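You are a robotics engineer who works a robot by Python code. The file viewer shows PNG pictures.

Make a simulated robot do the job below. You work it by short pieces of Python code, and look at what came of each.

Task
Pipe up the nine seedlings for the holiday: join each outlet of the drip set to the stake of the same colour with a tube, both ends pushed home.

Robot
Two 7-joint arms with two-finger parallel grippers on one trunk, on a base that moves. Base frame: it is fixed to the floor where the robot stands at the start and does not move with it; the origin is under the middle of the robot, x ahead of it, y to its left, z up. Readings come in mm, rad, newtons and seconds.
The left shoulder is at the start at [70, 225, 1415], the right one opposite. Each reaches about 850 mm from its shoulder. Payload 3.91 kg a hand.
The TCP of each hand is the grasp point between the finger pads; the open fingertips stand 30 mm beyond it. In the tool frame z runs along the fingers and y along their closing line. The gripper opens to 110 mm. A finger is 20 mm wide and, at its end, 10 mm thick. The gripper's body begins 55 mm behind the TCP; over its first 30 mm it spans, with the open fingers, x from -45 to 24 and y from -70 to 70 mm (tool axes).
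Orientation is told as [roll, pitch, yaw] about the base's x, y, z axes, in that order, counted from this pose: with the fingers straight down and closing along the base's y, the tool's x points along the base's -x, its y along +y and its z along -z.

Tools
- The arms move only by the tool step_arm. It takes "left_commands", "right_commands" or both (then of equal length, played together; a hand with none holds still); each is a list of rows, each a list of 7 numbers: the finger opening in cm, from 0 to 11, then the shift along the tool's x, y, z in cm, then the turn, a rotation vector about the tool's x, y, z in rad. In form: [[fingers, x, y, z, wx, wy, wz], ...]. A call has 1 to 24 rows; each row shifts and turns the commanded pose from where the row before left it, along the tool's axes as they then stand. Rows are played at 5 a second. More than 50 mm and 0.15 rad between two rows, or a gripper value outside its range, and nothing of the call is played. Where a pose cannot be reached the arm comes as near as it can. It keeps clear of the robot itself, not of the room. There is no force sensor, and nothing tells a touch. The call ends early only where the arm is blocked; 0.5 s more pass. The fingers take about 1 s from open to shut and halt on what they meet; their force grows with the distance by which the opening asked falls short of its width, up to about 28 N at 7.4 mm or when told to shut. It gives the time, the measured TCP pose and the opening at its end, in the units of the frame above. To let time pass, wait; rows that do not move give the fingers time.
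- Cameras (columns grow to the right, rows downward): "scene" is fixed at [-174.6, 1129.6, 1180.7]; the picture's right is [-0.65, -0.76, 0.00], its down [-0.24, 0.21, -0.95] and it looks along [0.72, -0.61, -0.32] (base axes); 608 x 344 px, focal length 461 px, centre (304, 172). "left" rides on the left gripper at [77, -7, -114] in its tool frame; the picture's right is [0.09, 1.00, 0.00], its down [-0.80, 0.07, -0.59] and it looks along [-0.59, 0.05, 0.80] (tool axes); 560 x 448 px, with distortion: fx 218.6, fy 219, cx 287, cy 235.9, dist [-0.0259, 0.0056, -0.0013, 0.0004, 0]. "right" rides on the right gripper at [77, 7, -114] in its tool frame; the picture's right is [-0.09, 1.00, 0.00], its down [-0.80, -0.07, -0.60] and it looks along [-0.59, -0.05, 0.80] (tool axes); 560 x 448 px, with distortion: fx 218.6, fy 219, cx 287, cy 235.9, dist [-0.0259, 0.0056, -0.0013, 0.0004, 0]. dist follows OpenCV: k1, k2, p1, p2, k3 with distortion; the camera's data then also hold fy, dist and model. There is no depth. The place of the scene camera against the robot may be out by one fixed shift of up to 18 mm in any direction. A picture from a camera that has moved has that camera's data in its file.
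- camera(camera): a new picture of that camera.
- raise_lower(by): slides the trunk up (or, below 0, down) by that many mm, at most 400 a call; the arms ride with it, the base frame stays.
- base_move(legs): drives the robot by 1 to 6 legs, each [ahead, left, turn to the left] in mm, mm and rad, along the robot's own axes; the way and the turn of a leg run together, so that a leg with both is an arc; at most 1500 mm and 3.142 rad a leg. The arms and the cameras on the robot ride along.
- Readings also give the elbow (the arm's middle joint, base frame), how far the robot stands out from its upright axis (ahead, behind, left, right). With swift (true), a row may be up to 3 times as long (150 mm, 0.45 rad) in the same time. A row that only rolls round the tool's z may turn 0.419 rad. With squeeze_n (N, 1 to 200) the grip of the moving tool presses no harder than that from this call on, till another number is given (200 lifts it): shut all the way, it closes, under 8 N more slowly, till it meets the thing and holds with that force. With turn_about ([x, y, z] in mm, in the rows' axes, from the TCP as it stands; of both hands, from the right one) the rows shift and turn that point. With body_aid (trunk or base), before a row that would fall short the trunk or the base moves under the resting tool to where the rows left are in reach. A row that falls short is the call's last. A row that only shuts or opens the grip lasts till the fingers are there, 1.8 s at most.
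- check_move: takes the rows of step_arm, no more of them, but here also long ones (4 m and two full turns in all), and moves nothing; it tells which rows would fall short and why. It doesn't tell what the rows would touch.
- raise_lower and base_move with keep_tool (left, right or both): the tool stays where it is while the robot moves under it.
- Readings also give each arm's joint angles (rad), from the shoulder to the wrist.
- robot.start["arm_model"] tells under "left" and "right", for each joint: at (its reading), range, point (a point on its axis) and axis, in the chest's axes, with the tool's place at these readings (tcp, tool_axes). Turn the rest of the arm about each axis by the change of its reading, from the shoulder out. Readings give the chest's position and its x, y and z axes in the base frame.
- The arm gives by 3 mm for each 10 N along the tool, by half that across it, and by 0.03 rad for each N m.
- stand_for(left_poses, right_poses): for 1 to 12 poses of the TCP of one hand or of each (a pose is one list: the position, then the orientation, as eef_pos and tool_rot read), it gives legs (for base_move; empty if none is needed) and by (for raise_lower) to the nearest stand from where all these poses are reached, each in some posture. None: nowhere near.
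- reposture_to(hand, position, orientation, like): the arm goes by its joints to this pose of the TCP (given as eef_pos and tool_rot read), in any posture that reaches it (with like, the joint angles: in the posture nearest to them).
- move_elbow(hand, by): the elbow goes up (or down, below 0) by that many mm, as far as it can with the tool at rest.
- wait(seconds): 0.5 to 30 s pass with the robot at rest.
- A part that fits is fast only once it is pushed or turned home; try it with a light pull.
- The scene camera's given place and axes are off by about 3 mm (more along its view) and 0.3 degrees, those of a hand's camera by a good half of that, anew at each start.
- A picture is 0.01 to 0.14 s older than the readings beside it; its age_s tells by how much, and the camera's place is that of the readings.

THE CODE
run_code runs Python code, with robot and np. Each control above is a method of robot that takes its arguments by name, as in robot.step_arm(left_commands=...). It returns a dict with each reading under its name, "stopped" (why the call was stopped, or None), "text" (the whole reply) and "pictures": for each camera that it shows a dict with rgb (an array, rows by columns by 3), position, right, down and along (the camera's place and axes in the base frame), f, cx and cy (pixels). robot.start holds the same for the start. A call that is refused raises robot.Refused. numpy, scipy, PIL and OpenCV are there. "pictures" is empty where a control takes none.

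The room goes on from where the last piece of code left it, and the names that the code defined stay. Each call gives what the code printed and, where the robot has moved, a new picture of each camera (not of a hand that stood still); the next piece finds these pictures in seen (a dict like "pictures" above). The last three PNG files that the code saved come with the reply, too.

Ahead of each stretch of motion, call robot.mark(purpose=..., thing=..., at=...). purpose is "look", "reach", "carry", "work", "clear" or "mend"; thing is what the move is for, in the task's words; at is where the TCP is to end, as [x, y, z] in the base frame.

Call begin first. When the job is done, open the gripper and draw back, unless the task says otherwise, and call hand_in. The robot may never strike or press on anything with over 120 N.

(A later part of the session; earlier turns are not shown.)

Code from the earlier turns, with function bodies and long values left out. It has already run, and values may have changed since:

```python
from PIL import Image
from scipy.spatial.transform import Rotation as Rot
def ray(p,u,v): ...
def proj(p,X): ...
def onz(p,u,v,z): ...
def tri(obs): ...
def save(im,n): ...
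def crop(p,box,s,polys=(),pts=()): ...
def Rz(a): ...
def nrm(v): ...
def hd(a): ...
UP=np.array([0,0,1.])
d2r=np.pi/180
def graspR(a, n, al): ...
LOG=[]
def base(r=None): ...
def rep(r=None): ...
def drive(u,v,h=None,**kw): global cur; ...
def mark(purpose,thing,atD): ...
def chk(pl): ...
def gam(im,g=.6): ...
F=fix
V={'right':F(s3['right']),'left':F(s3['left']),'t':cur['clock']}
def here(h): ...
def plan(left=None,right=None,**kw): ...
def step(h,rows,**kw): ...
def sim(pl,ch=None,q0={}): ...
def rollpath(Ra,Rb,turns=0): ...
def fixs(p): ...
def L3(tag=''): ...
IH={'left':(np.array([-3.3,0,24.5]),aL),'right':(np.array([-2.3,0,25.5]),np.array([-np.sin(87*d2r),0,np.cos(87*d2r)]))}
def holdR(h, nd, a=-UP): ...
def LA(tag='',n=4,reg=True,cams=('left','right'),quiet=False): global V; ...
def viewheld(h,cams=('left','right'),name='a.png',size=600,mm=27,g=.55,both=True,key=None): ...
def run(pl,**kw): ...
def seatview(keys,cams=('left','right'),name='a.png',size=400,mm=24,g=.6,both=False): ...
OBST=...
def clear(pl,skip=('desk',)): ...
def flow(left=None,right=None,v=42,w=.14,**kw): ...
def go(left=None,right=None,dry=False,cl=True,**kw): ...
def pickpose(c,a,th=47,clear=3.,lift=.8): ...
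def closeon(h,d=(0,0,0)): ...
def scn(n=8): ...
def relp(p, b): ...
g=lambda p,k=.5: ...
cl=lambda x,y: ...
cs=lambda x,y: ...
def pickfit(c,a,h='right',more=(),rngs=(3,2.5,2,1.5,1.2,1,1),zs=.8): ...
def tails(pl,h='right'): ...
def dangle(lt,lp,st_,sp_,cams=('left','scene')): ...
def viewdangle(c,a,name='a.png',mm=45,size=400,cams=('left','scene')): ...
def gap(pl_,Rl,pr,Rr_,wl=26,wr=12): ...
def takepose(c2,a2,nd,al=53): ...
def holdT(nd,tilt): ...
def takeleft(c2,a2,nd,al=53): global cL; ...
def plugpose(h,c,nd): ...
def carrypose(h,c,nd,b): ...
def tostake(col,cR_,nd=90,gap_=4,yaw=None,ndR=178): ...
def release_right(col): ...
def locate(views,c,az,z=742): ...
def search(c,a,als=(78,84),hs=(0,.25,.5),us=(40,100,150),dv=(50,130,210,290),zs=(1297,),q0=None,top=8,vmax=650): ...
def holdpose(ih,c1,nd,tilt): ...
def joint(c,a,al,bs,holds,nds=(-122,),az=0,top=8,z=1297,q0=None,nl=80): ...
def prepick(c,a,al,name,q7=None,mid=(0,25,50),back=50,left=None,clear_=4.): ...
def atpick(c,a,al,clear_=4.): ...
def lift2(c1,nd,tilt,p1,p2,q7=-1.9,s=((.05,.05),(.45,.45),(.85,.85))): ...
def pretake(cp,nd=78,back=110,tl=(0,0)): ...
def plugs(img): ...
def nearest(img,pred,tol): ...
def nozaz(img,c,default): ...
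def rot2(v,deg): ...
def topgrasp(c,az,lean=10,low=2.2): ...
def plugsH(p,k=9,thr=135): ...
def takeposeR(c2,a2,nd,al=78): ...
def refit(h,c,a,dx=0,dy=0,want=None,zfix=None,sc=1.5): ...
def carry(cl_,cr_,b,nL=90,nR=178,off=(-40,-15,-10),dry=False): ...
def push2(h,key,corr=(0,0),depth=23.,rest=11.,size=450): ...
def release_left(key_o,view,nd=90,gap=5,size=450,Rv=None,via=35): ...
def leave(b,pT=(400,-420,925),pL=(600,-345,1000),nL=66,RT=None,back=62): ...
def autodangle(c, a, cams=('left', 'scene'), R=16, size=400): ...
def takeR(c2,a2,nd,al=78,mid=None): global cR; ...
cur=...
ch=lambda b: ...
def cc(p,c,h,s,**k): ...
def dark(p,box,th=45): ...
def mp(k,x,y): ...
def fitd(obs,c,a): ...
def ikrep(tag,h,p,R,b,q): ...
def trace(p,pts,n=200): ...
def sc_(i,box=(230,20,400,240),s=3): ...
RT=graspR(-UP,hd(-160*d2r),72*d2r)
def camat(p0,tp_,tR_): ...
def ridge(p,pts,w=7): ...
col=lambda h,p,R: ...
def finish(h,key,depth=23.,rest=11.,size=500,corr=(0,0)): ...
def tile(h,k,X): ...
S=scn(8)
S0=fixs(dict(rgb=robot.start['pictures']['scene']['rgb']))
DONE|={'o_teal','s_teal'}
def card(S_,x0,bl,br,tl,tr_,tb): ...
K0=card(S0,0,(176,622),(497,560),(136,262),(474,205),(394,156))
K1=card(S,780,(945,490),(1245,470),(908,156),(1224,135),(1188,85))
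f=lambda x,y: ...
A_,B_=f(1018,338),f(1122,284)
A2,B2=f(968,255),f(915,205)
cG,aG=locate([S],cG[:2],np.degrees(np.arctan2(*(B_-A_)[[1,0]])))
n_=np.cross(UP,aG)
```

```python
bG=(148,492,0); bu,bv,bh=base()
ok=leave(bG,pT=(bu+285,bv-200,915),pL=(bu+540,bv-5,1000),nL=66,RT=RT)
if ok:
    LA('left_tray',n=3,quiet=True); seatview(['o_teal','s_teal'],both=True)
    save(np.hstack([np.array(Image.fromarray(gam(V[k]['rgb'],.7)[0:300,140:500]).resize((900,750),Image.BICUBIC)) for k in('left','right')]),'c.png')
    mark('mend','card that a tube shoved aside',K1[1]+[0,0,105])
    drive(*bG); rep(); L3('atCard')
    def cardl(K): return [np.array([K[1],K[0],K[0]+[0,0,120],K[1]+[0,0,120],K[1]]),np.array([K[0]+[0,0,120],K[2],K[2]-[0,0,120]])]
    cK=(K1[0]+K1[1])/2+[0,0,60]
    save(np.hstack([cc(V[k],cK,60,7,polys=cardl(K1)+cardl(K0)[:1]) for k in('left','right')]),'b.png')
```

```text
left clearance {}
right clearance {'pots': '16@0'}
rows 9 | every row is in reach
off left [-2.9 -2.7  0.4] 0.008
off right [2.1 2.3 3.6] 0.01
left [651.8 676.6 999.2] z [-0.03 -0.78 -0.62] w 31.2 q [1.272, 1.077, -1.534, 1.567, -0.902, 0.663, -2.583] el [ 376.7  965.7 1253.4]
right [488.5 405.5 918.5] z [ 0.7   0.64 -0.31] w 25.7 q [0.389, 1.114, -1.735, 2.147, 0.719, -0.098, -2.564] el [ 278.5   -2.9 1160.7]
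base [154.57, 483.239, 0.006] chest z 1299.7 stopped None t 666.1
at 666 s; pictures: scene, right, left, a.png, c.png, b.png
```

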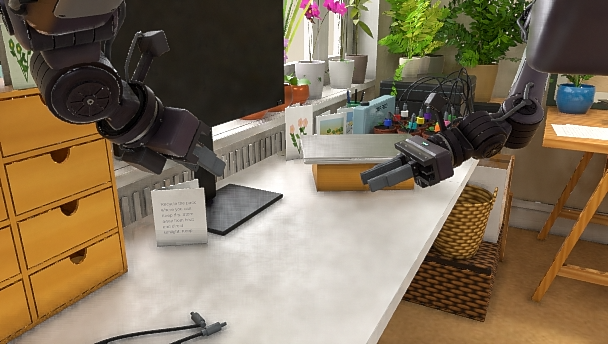

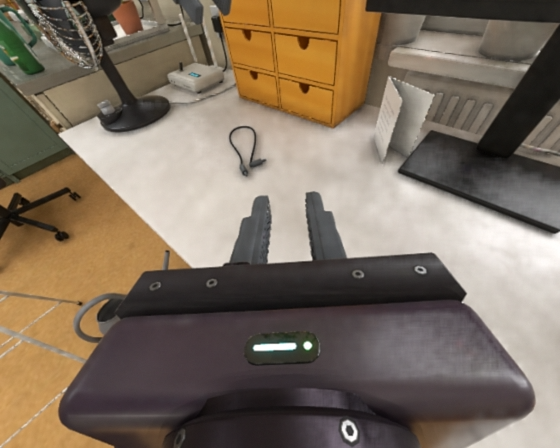

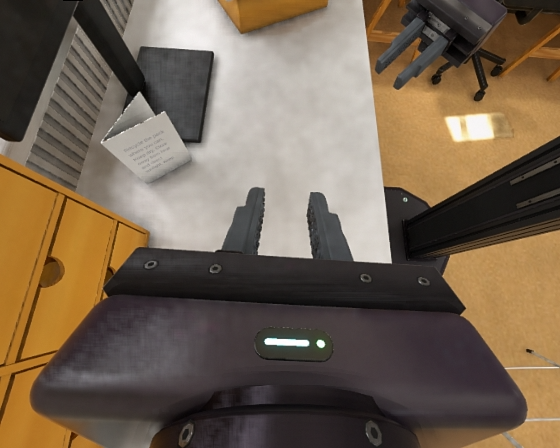

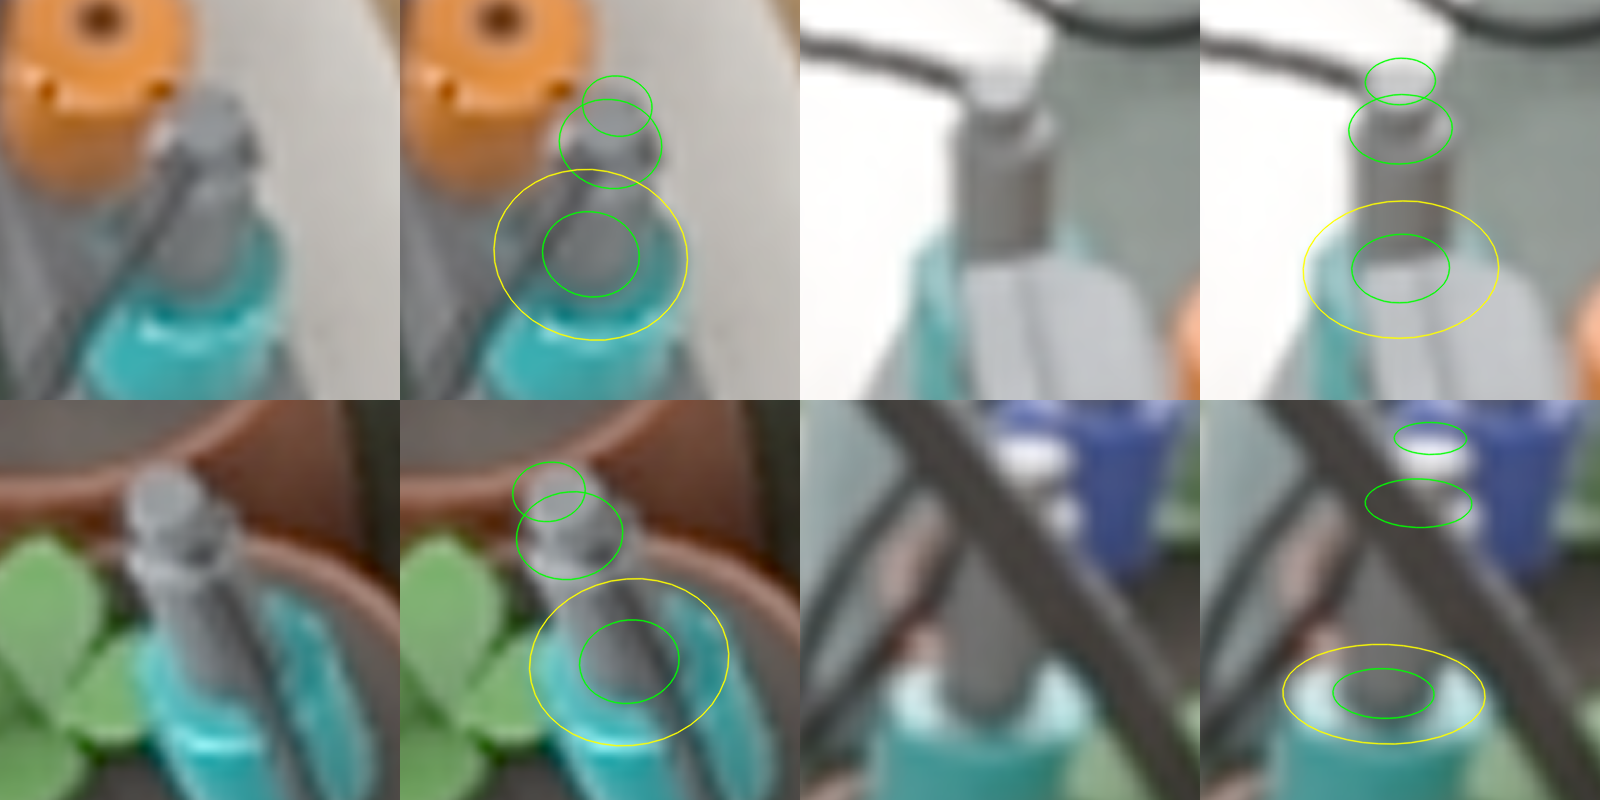

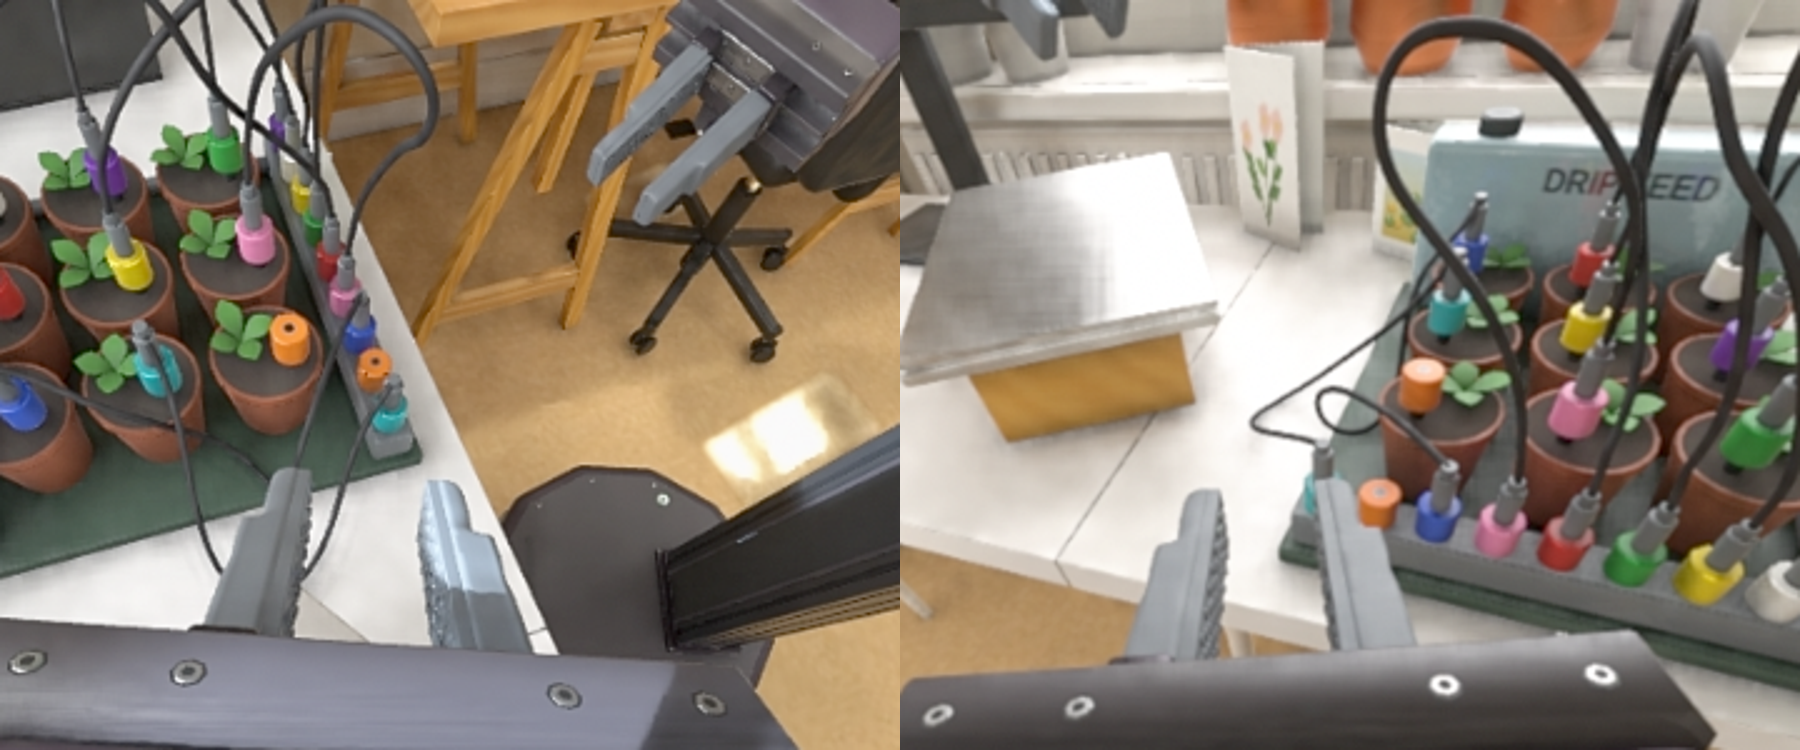

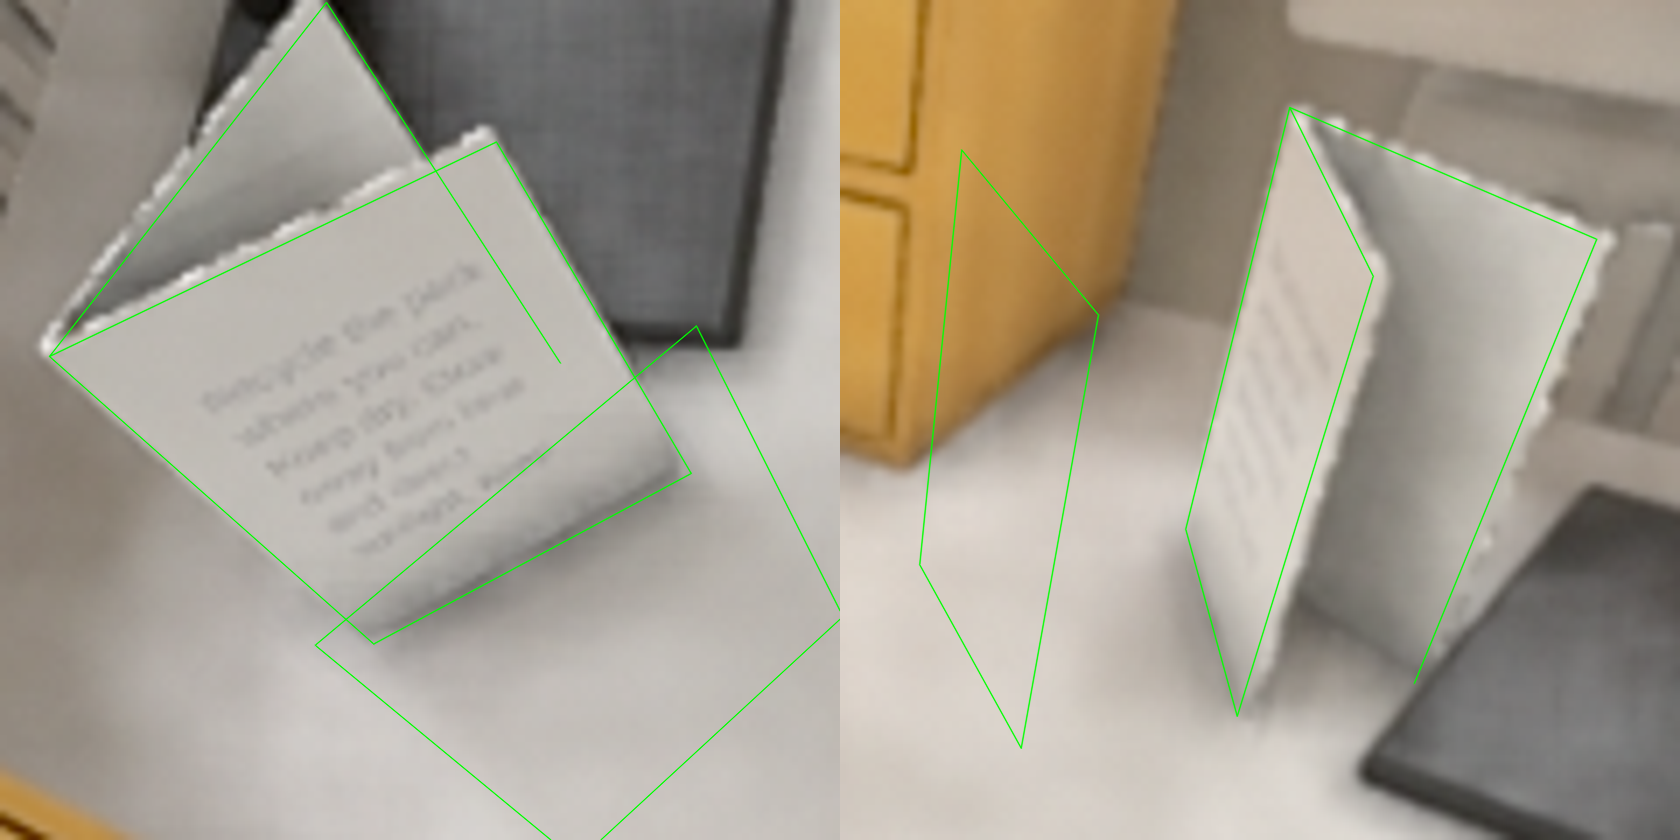

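```python
def px(k,x,y): u,v=np.round(proj(V[k],cK)).astype(int); return (V[k],u-60+x/7-.43,v-60+y/7-.43)
At,e1=tri([px('left',485,131),px('right',1384-840,264)]); Ft,e2=tri([px('left',47,345),px('right',1297-840,110)]); print(At,e1,Ft,e2)
azK=np.degrees(np.arctan2(*(K1[0]-K1[1])[[1,0]])); dK=hd(azK*d2r); A1=np.array([At[0],At[1],0])
RK=graspR(-UP,-dK,65*d2r); tipc=A1+dK*20+[0,0,830]; pK=tipc-RK[:,2]*30; print(pK)
shift=(K0[1]-K1[1])*[1,1,0]; daz=np.degrees(np.arctan2(*(K0[0]-K0[1])[[1,0]]))-azK
RK2=Rz(daz*d2r)@RK; pK2=A1+shift+Rz(daz*d2r)@(pK-A1); print(pK2,daz)
OBST['card']=([tuple(K1[0][:2]),tuple(K1[1][:2]),tuple(K1[2][:2])],735,856)
pl=plan(right=[(.5,pK-RK[:,2]*45,RK,3),(.7,pK,RK,3),(1,pK2,RK2,3)],v=30); clear(pl); r=chk(pl); sim(pl)
print(gap(*here('left'),pK2,RK2,32,30))
```

```text
[828.3 461.7 856.9] [0.2, 0.2] [906.3 518.4 854.8] [0.4, 0.4]
[822.5 457.5 842.7]
[776.  499.4 842.7] 14.230181583117222
right clearance {'monitor': '37@13', 'card': '-15@14'}
rows 17 | every row is in reach
right 0 e0.000 [ 0.39  1.11 -1.73  2.14  0.72 -0.11 -2.56] [ 281.   -1. 1158.]
right 4 e0.000 [ 0.53  1.02 -1.63  1.99  0.53 -0.2  -2.37] [ 312.   13. 1149.]
right 8 e0.000 [ 0.68  0.84 -1.53  1.69  0.29 -0.22 -2.16] [ 362.   50. 1132.]
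right 12 e0.000 [ 0.79  0.55 -1.47  1.24  0.13 -0.1  -2.06] [ 417.  120. 1114.]
right 16 e0.000 [ 0.84  0.39 -1.54  1.04  0.05  0.1  -2.1 ] [ 438.  164. 1111.]
right 17 e0.000 [ 0.84  0.4  -1.55  1.06  0.05  0.11 -2.11] [ 438.  161. 1112.]
172 L[10.0, -26.0, 30.0] R[24.0, -65.0, -58.0]
at 666 s; pictures: scene
```

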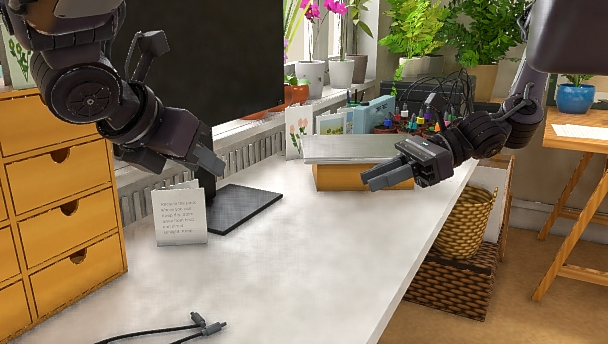

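```python
mark('mend','card that a tube shoved aside',pK)
ok=go(None,[(.8,pK-RK[:,2]*70,RK,3),(1,pK-RK[:,2]*38,RK,3)],v=34,w=.1)
L3('preK'); p=V['right']
leaf=[np.array([A1+[0,0,735],A1+[0,0,856],[Ft[0],Ft[1],856]])]
fp=[[pK+RK@np.array([x,s*y,30]) for x,y in[(-10,15),(10,15),(10,25),(-10,25),(-10,15)]] for s in(-1,1)]
save(crop(g(p,.8),(190,40,410,270),4,leaf+fp),'a.png')
```

```text
right clearance {'monitor': '40@12', 'card': '13@12'}
rows 12 | every row is in reach
at 669 s; pictures: scene, right, a.png
```

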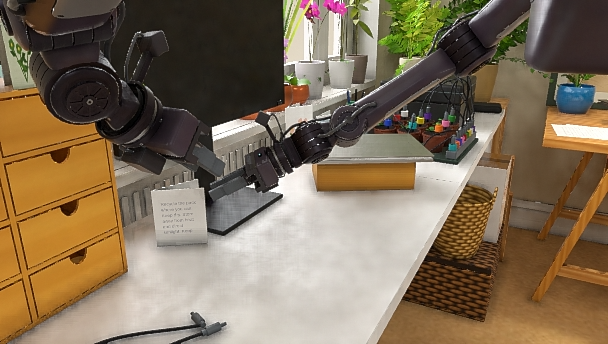

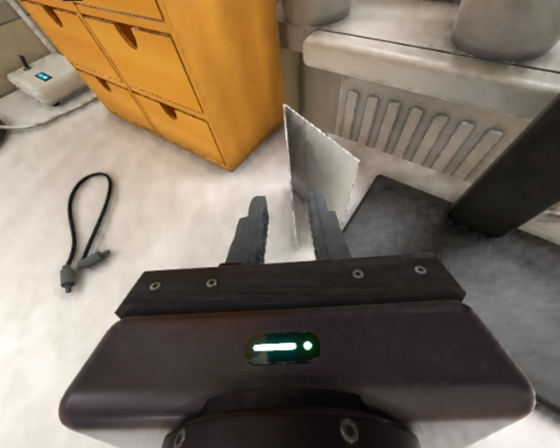

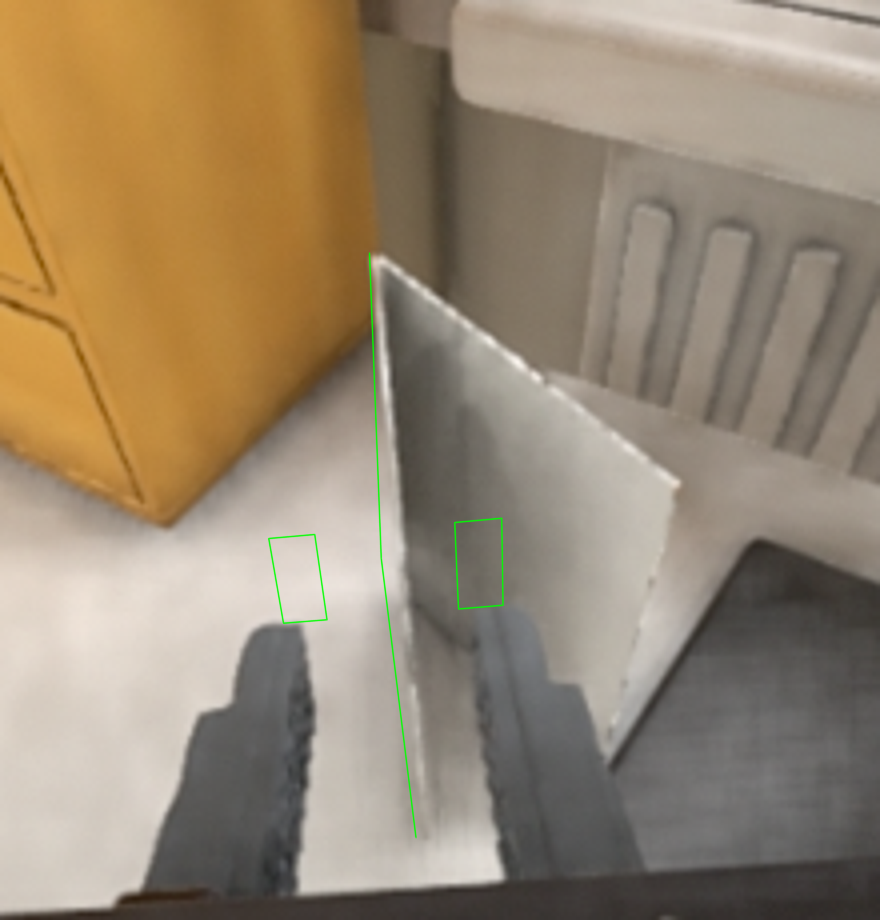

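```python
pK=pK+RK[:,1]*2.8; Sa=V['scene']
run(plan(right=[(1,pK,RK,2.4)],v=12,w=.06)); L3('atK'); p=V['right']
save(np.hstack([crop(g(p,.8),(190,40,410,270),3,leaf),crop(V['scene'],(135,160,250,275),6,cardl(K1))]),'a.png')
```

```text
at 671 s; pictures: scene, right, a.png
```

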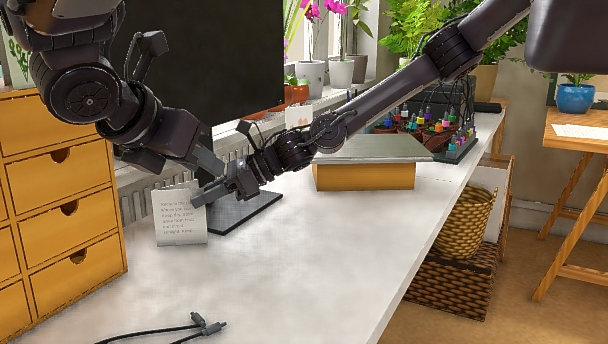

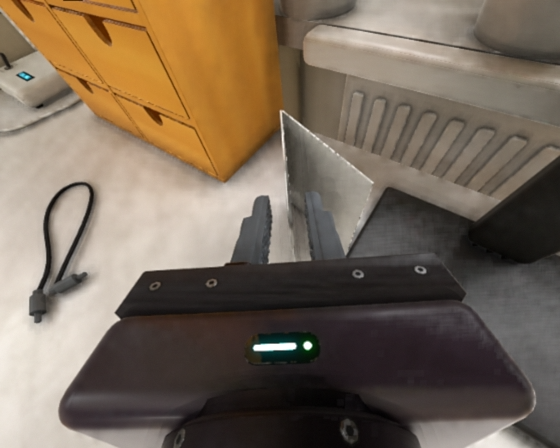

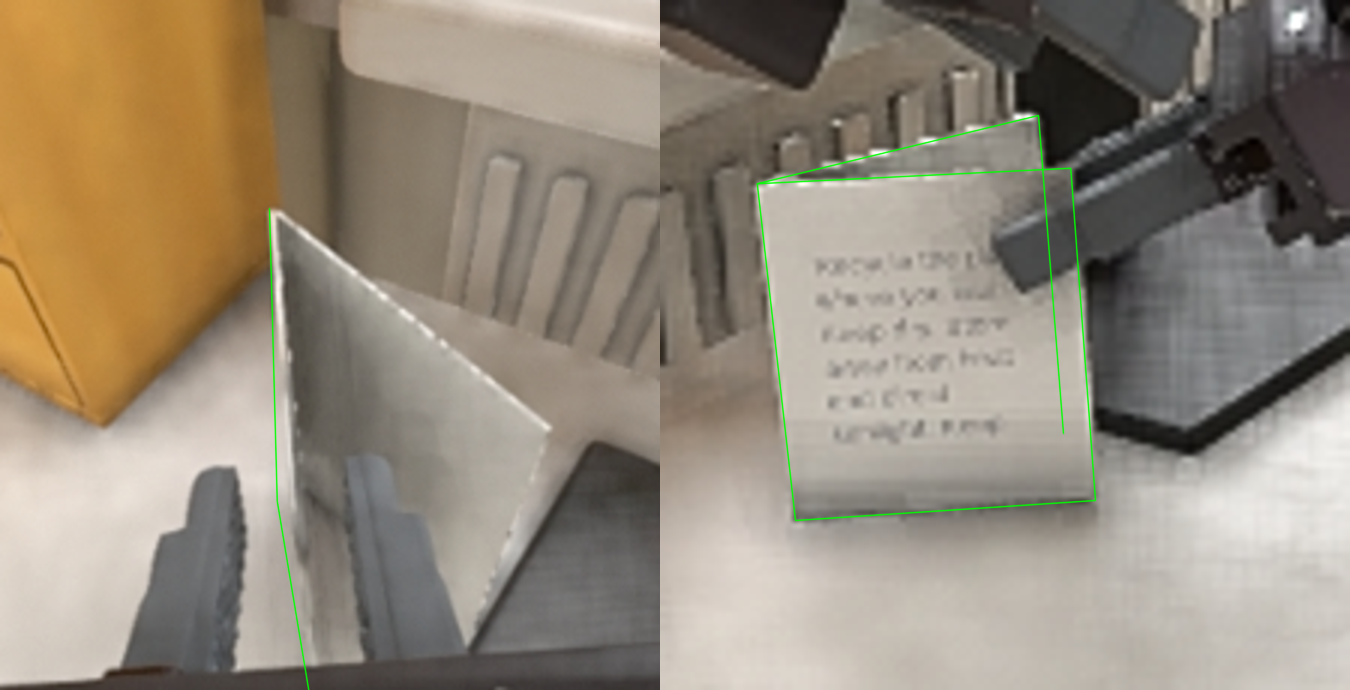

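```python
step('right',[[0,0,0,0,0,0,0]],squeeze_n=7); print(cur['right_gripper_width'],cur['text'][:300])
L3('gotK'); p=V['right']
save(np.hstack([crop(g(p,.8),(190,40,410,270),3,leaf),crop(V['scene'],(135,160,250,275),6,cardl(K1))]),'a.png')
```

```text
0.4 clock: 673.1
left_eef_pos: [354.4, 870.4, 999.1]
left_tool_rot: [-0.007, 0.904, 1.908]
left_gripper_width: 31.2
left_joint angles: [1.271, 1.08, -1.532, 1.574, -0.899, 0.661, -2.583]
left_elbow: [-12.9, 1034.2, 1254.2]
right_eef_pos: [597.0, 730.0, 842.7]
right_tool_rot: [0.001, 1.131, -2.123]
right
at 673 s; pictures: scene, right, a.png
```

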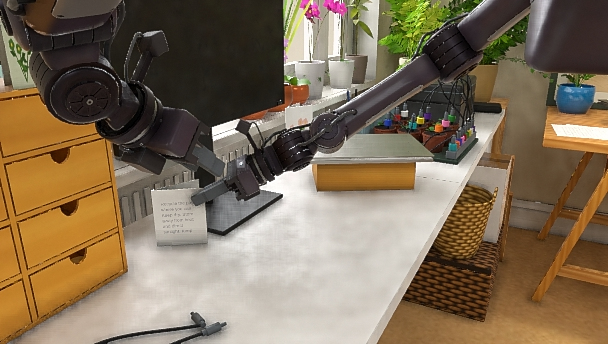

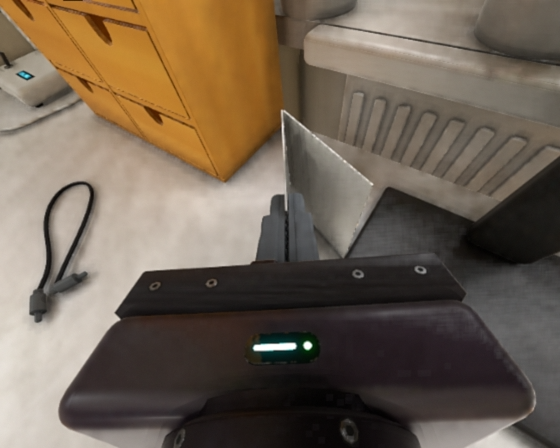

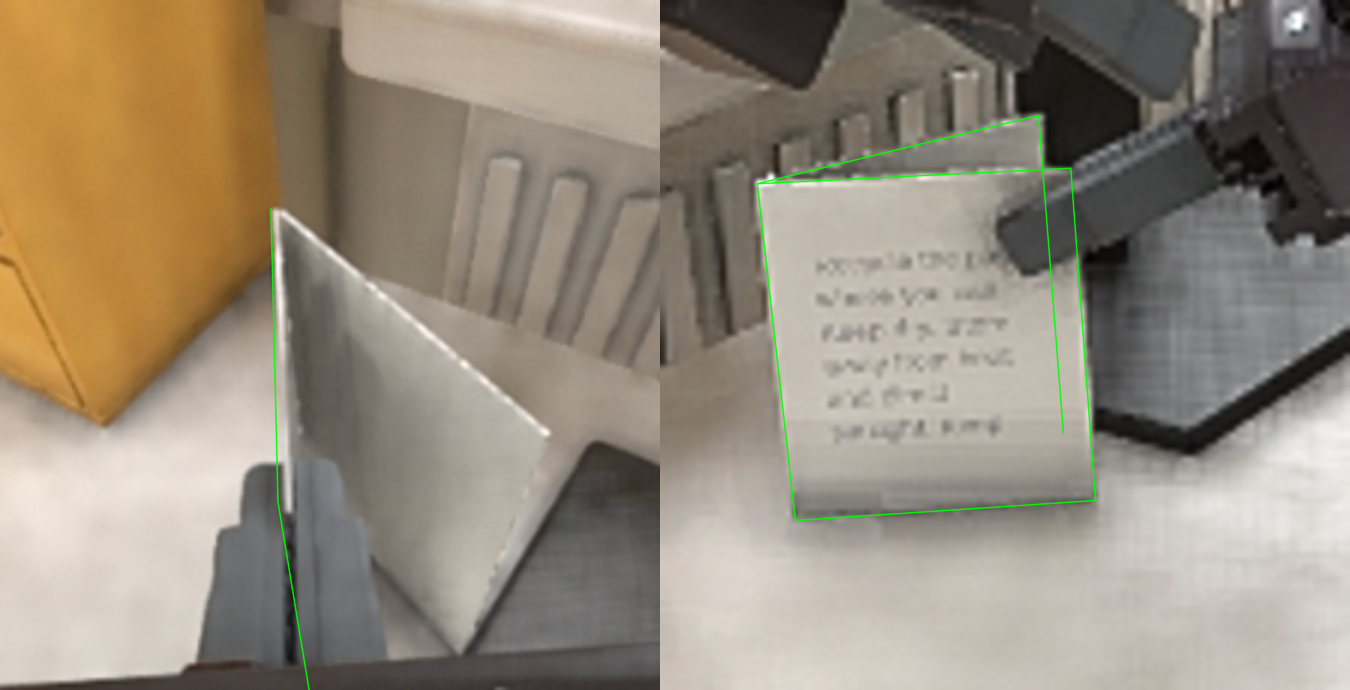

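```python
tp,tR=here('right'); Rr=Rz(daz*d2r); A1b=A1+RK[:,1]*2.0*[1,1,0]
p2=A1b+shift+Rr@(tp-A1b); R2=Rr@tR; f,_=rollpath(tR,R2)
mark('mend','card, back to where it stood',p2)
pl=plan(right=[(.15,tp+(p2-tp)*.04+[0,0,3],tR,0),(.85,tp+(p2-tp)*.96+[0,0,3],R2,0),(1,p2+[0,0,.3],R2,0)],v=10,w=.04); r=chk(pl)
if 'every row' in r['text']: run(pl)
L3('movedK'); p=V['right']; print(here('right')[0]-p2)
save(np.hstack([crop(g(p,.8),(190,40,410,270),3),crop(V['scene'],(135,160,250,275),6,cardl(K0))]),'a.png')
```

```text
rows 10 | every row is in reach
[1.3 0.5 1.7]
at 675 s; pictures: scene, right, a.png
```

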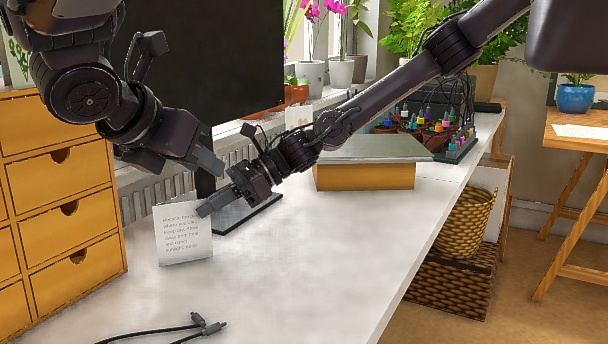

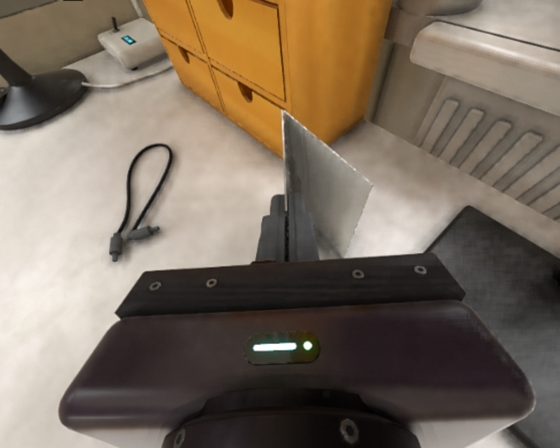

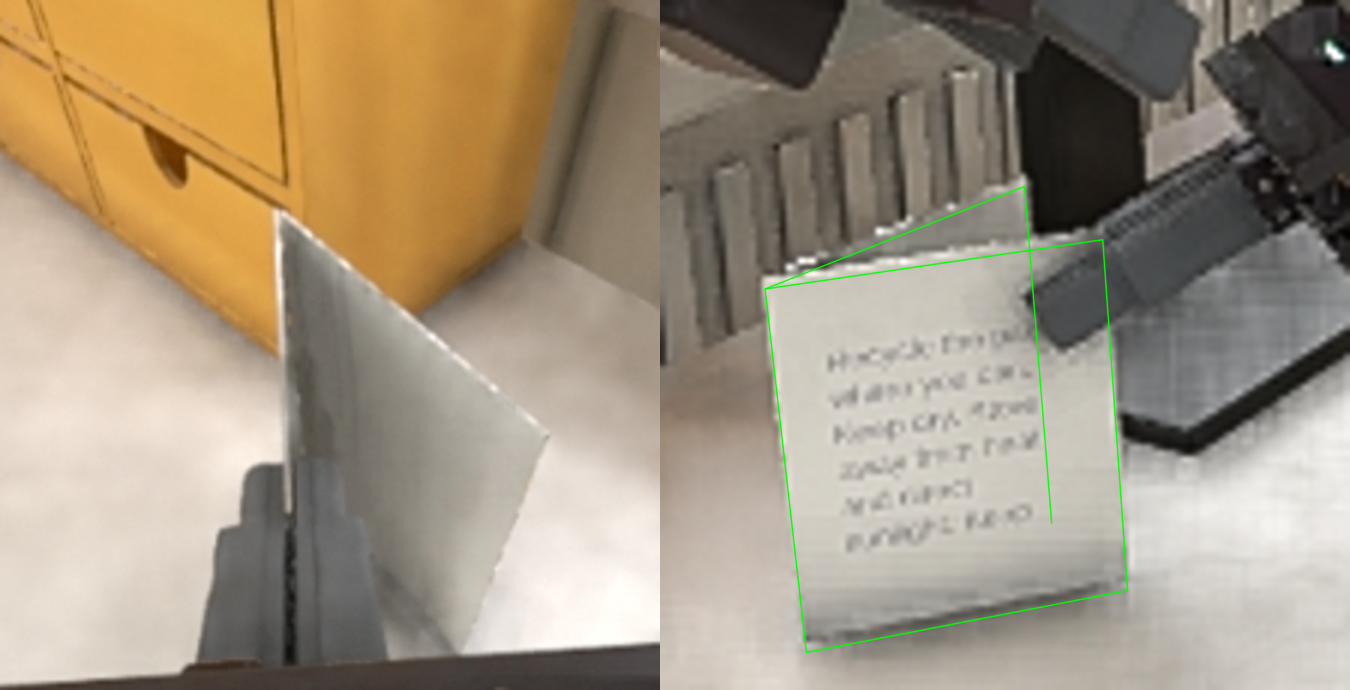

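```python
tp,tR=here('right'); s=tR.T@np.array([0,0,-1.6])/10
step('right',[[0,*s,0,0,0],[0,0,0,0,0,0,0]])
pRr=np.array([500,415,905.]); mark('clear','card, back in its place',pRr)
step('right',[[2.4,0,0,0,0,0,0]],squeeze_n=200)
tp,tR=here('right'); RRr=graspR(-UP,hd(-140*d2r),76*d2r)
ok=go(None,[(.25,tp-tR[:,2]*50,tR,2.6),(1,pRr,RRr,3.0)],v=28,w=.1)
LA('afterK',n=3,reg=False); S=scn(4)
save(np.hstack([crop(S0,(135,160,250,275),6,cardl(K0)),crop(S,(135,160,250,275),6,cardl(K0))]),'a.png')
ims=[]
for i in range(len(LOG)-1,len(LOG)-12,-1):
    if LOG[i][0] in('preK','movedK'): ims.append(cc(F(LOG[i][2]['right']),cG+[12,5,0],32,10))
save(np.hstack(ims),'b.png')
```

```text
right clearance {'monitor': '61@0', 'card': '29@1'}
rows 14 | every row is in reach
at 681 s; pictures: scene, right, a.png, b.png
```

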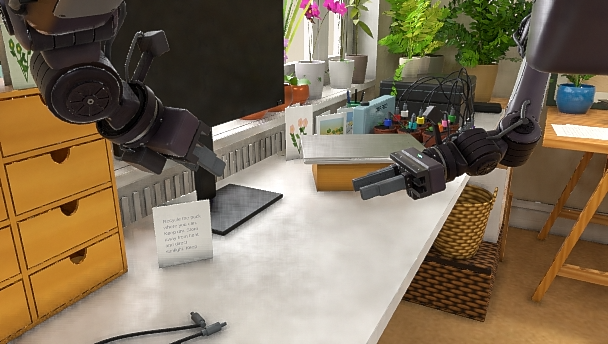

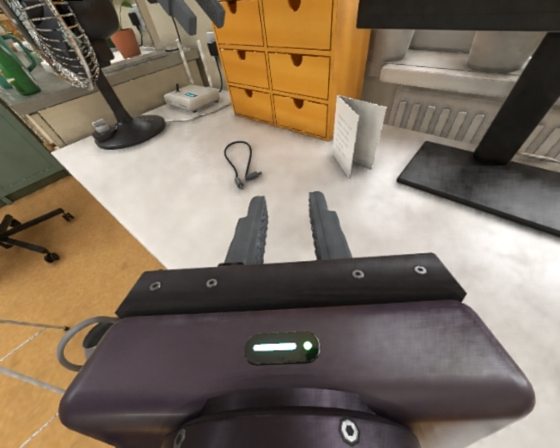

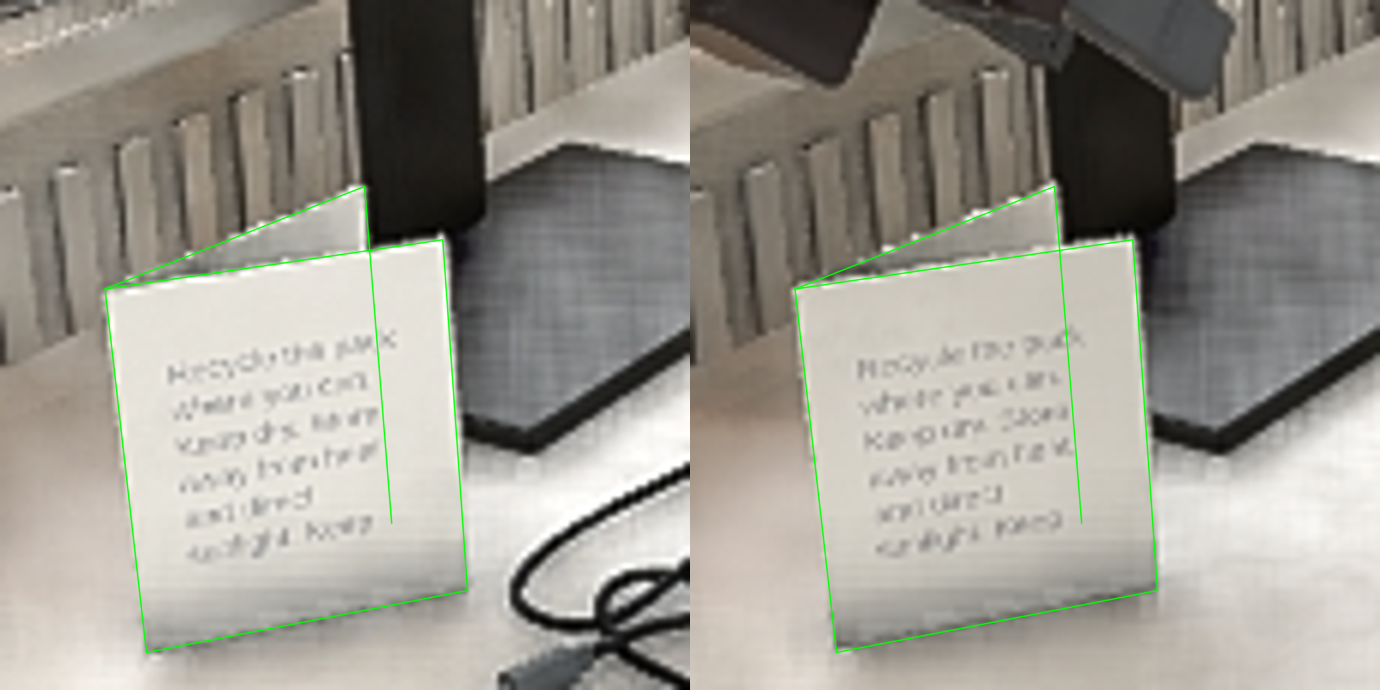

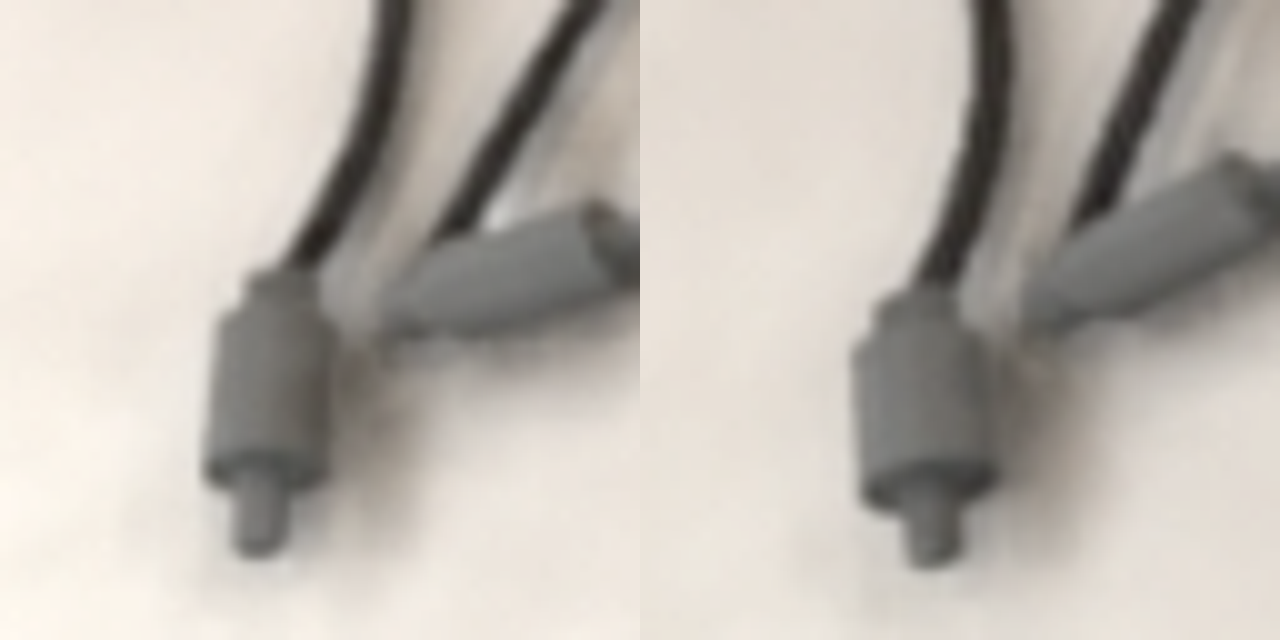

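```python
OBST['card']=([tuple(K0[0][:2]),tuple(K0[1][:2]),tuple(K0[2][:2])],735,856)
vs=[F(LOG[i][2]['right']) for i in range(len(LOG)-1,len(LOG)-14,-1) if LOG[i][0] in('preK','movedK')]
cG,aG=locate(vs[:1],cG[:2],-112)
p_,R,ih=pickpose(cG,aG,70,clear=4); ah=nrm(aG*[1,1,0]); land=p_+ah*15
tp,tR=here('left'); f,ro=rollpath(tR,R); print(ro,p_)
pl=plan(left=[(.6,(tp+land)/2+[10,10,0],f(.7),2.2),(.85,land+[0,0,45],R,2.0),(.95,land,R,2.0),(1,p_,R,2)]); r=chk(pl); clear(pl)
if 'every row' in r['text']:
    mark('reach','plug of the last tube',p_)
    ok=go([(.6,(tp+land)/2+[10,10,10],f(.7),2.2),(1,land+[0,0,40],R,2.0)],None,v=30,w=.14)
    LA('preG',n=4,reg=False,cams=('left',)); cG,aG=pickfit(cG,aG,h='left',rngs=(5,4,3,2.5,2,1.5,1.2,1,1))
    p_,R,ih=pickpose(cG,aG,70,clear=4); ah=nrm(aG*[1,1,0]); land=p_+ah*15
    fp=[[q+R@np.array([x,s*y,30]) for x,y in[(-10,10),(10,10),(10,20),(-10,20),(-10,10)]] for s in(-1,1) for q in(p_,land)]
    save(cc(V['left'],cG,55,8,polys=fp),'b.png')
```

```text
plug [644.2 677.4 741.8] [-0.357 -0.931  0.075] sd [0.44, 1.03, 0.94] [0.026, 0.018] bias [0.01] n [73] rms 0.33
az -111.0
-2.865695432913641 [648.6 688.8 767.3]
rows 27 | every row is in reach
left clearance {}
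left clearance {}
rows 23 | every row is in reach
plug [643.2 676.9 741.1] [-0.424 -0.905 -0.035] sd [0.18, 0.48, 0.71] [0.01, 0.005] bias [0.09] n [82] rms 0.60
tcp [645.  672.9 807.6] lowest corner 41.1 in tool [25.4 -3.1 61.5] az -115.1
at 686 s; pictures: scene, left, a.png, b.png
```

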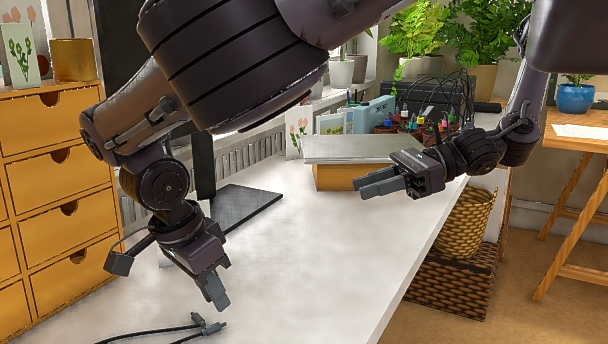

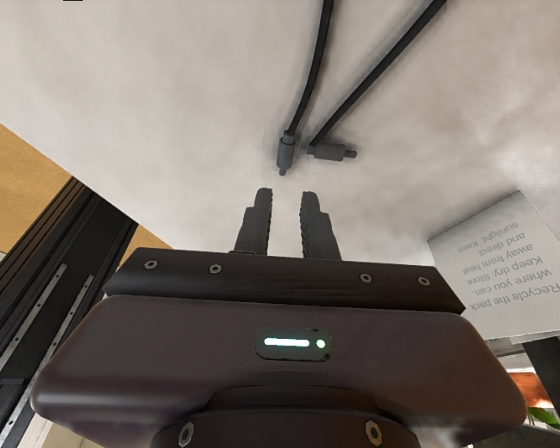

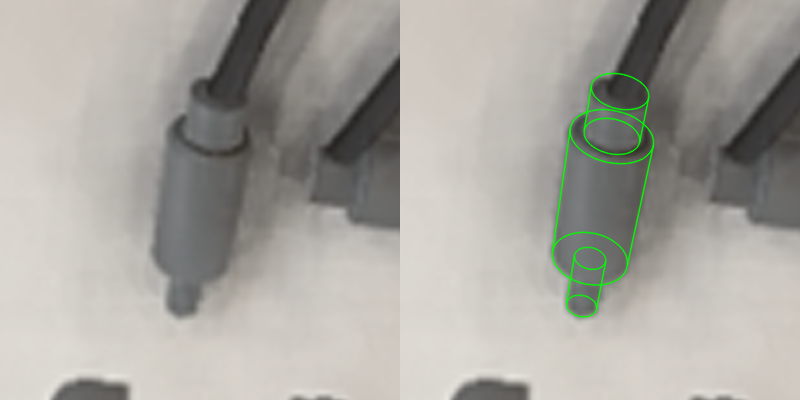

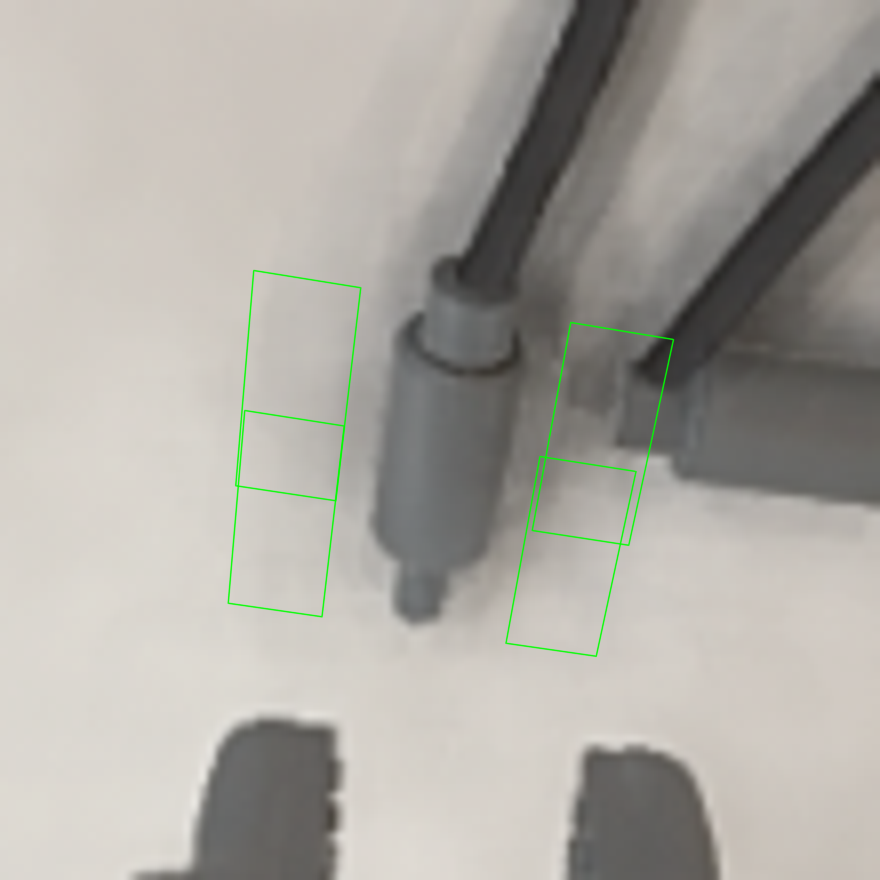

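```python
cG=cG+(V['left']['tR'][:,1]*-0.4)
p_,R,ih=pickpose(cG,aG,70,clear=4,lift=2.4); land=p_+ah*15; oldL=V['left']
run(plan(left=[(.7,land,R,1.6),(1,p_,R,1.6)],v=10,w=.05))
LA('atG',n=4,reg=False,cams=('left',)); c_,a_=pickfit(cG,aG,h='left')
p2,R2,ih=pickpose(c_,a_,70,clear=4); d=p2-V['left']['tp']; print('to go',d,ih,cur['left_gripper_width'])
save(cc(V['left'],cG,55,8),'b.png')
```

```text
plug [641.  677.9 740.8] [-0.434 -0.901 -0.009] sd [0.29, 0.69, 0.66] [0.009, 0.005] bias [-0.04] n [74] rms 0.66
tcp [646.6 689.6 768.2] lowest corner 1.7 in tool [-2.7 -0.2 30.1] az -115.7
to go [-0.3 -0.6 -0.9] (array([-2.5,  0. , 29. ]), array([-0.9,  0. ,  0.4])) 16.6
at 688 s; pictures: scene, left, a.png, b.png
```

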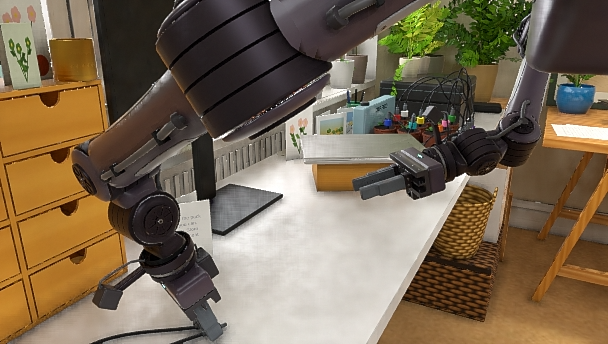

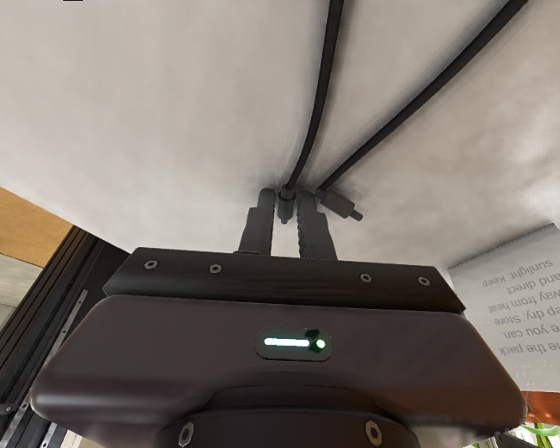

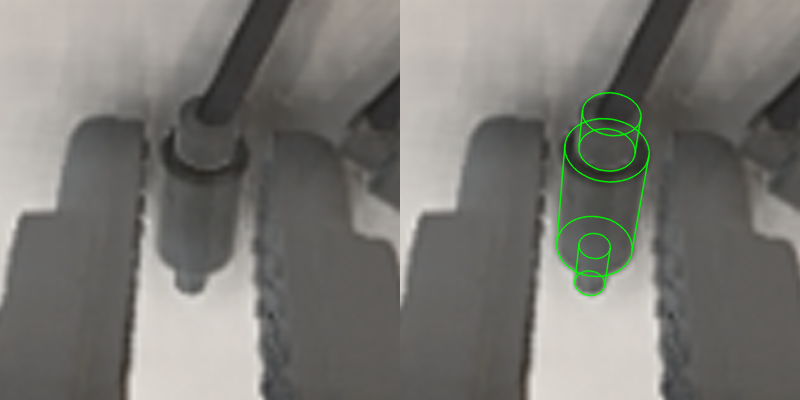

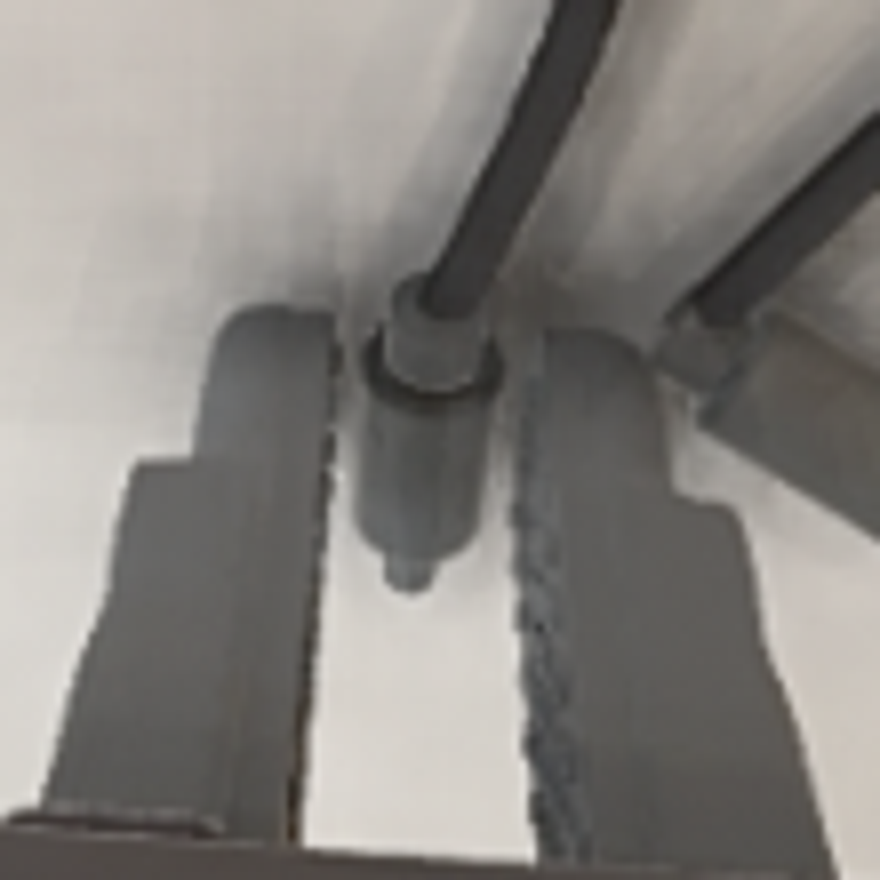

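```python
closeon('left',[-.3,-.6,-.9]); IH['left']=(ih[0],nrm(ih[1]*[1,0,1]))
L3('gotG'); viewheld('left',cams=('left','scene'),size=450)
tp,tR=here('left'); bv=base()[1]
# hold pose: nozzle down, leaning 15 deg so that the tube droops to +u
Rh=Rot.from_rotvec([0,17*d2r,0]).as_matrix()@holdR('left',90); ch_=np.array([575,bv+85,1135.]); ph=ch_-Rh@IH['left'][0]
f,ro=rollpath(tR,Rh); print(ro)
wL=[(.07,tp+[0,0,25],tR,0),(.32,np.array([655,700,900.]),f(.12),0),(.62,np.array([635,660,1040.]),f(.5),0),(1,ph,Rh,0)]
pl,sw=flow(wL,None,v=28,w=.13); print(sw); sim(pl); clear(pl); r=chk(pl)
print([np.round(-R_@IH['left'][1],2).tolist() for R_ in pl[1]['left'][1][::4]])
```

```text
width 11.8
2.56866844864179
False
left 0 e0.000 [ 0.95  0.54 -1.42  0.89 -1.16  0.07 -0.2 ] [ 443.  844. 1149.]
left 4 e0.000 [ 1.05  0.7  -1.35  1.15 -1.3   0.1  -0.22] [ 434.  885. 1184.]
left 8 e0.000 [ 1.14  0.86 -1.27  1.37 -1.37  0.3  -0.59] [ 415.  922. 1218.]
left 12 e0.000 [ 1.17  0.95 -1.21  1.51 -1.34  0.48 -1.  ] [ 399.  941. 1233.]
left 16 e0.000 [ 1.18  1.03 -1.15  1.69 -1.25  0.61 -1.35] [ 381.  956. 1245.]
left 20 e0.000 [ 1.1   1.15 -1.08  1.87 -1.01  0.72 -1.67] [ 349.  974. 1247.]
left 24 e0.000 [ 1.01  1.21 -1.06  1.97 -0.78  0.79 -1.92] [ 329.  982. 1246.]
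left clearance {}
rows 24 | every row is in reach
[[0.43, 0.9, 0.0], [0.54, 0.84, -0.03], [0.83, 0.56, -0.06], [0.97, 0.2, 0.12], [0.89, -0.07, 0.46], [0.6, -0.1, 0.8], [0.29, -0.0, 0.96]]
at 689 s; pictures: scene, left, a.png
```

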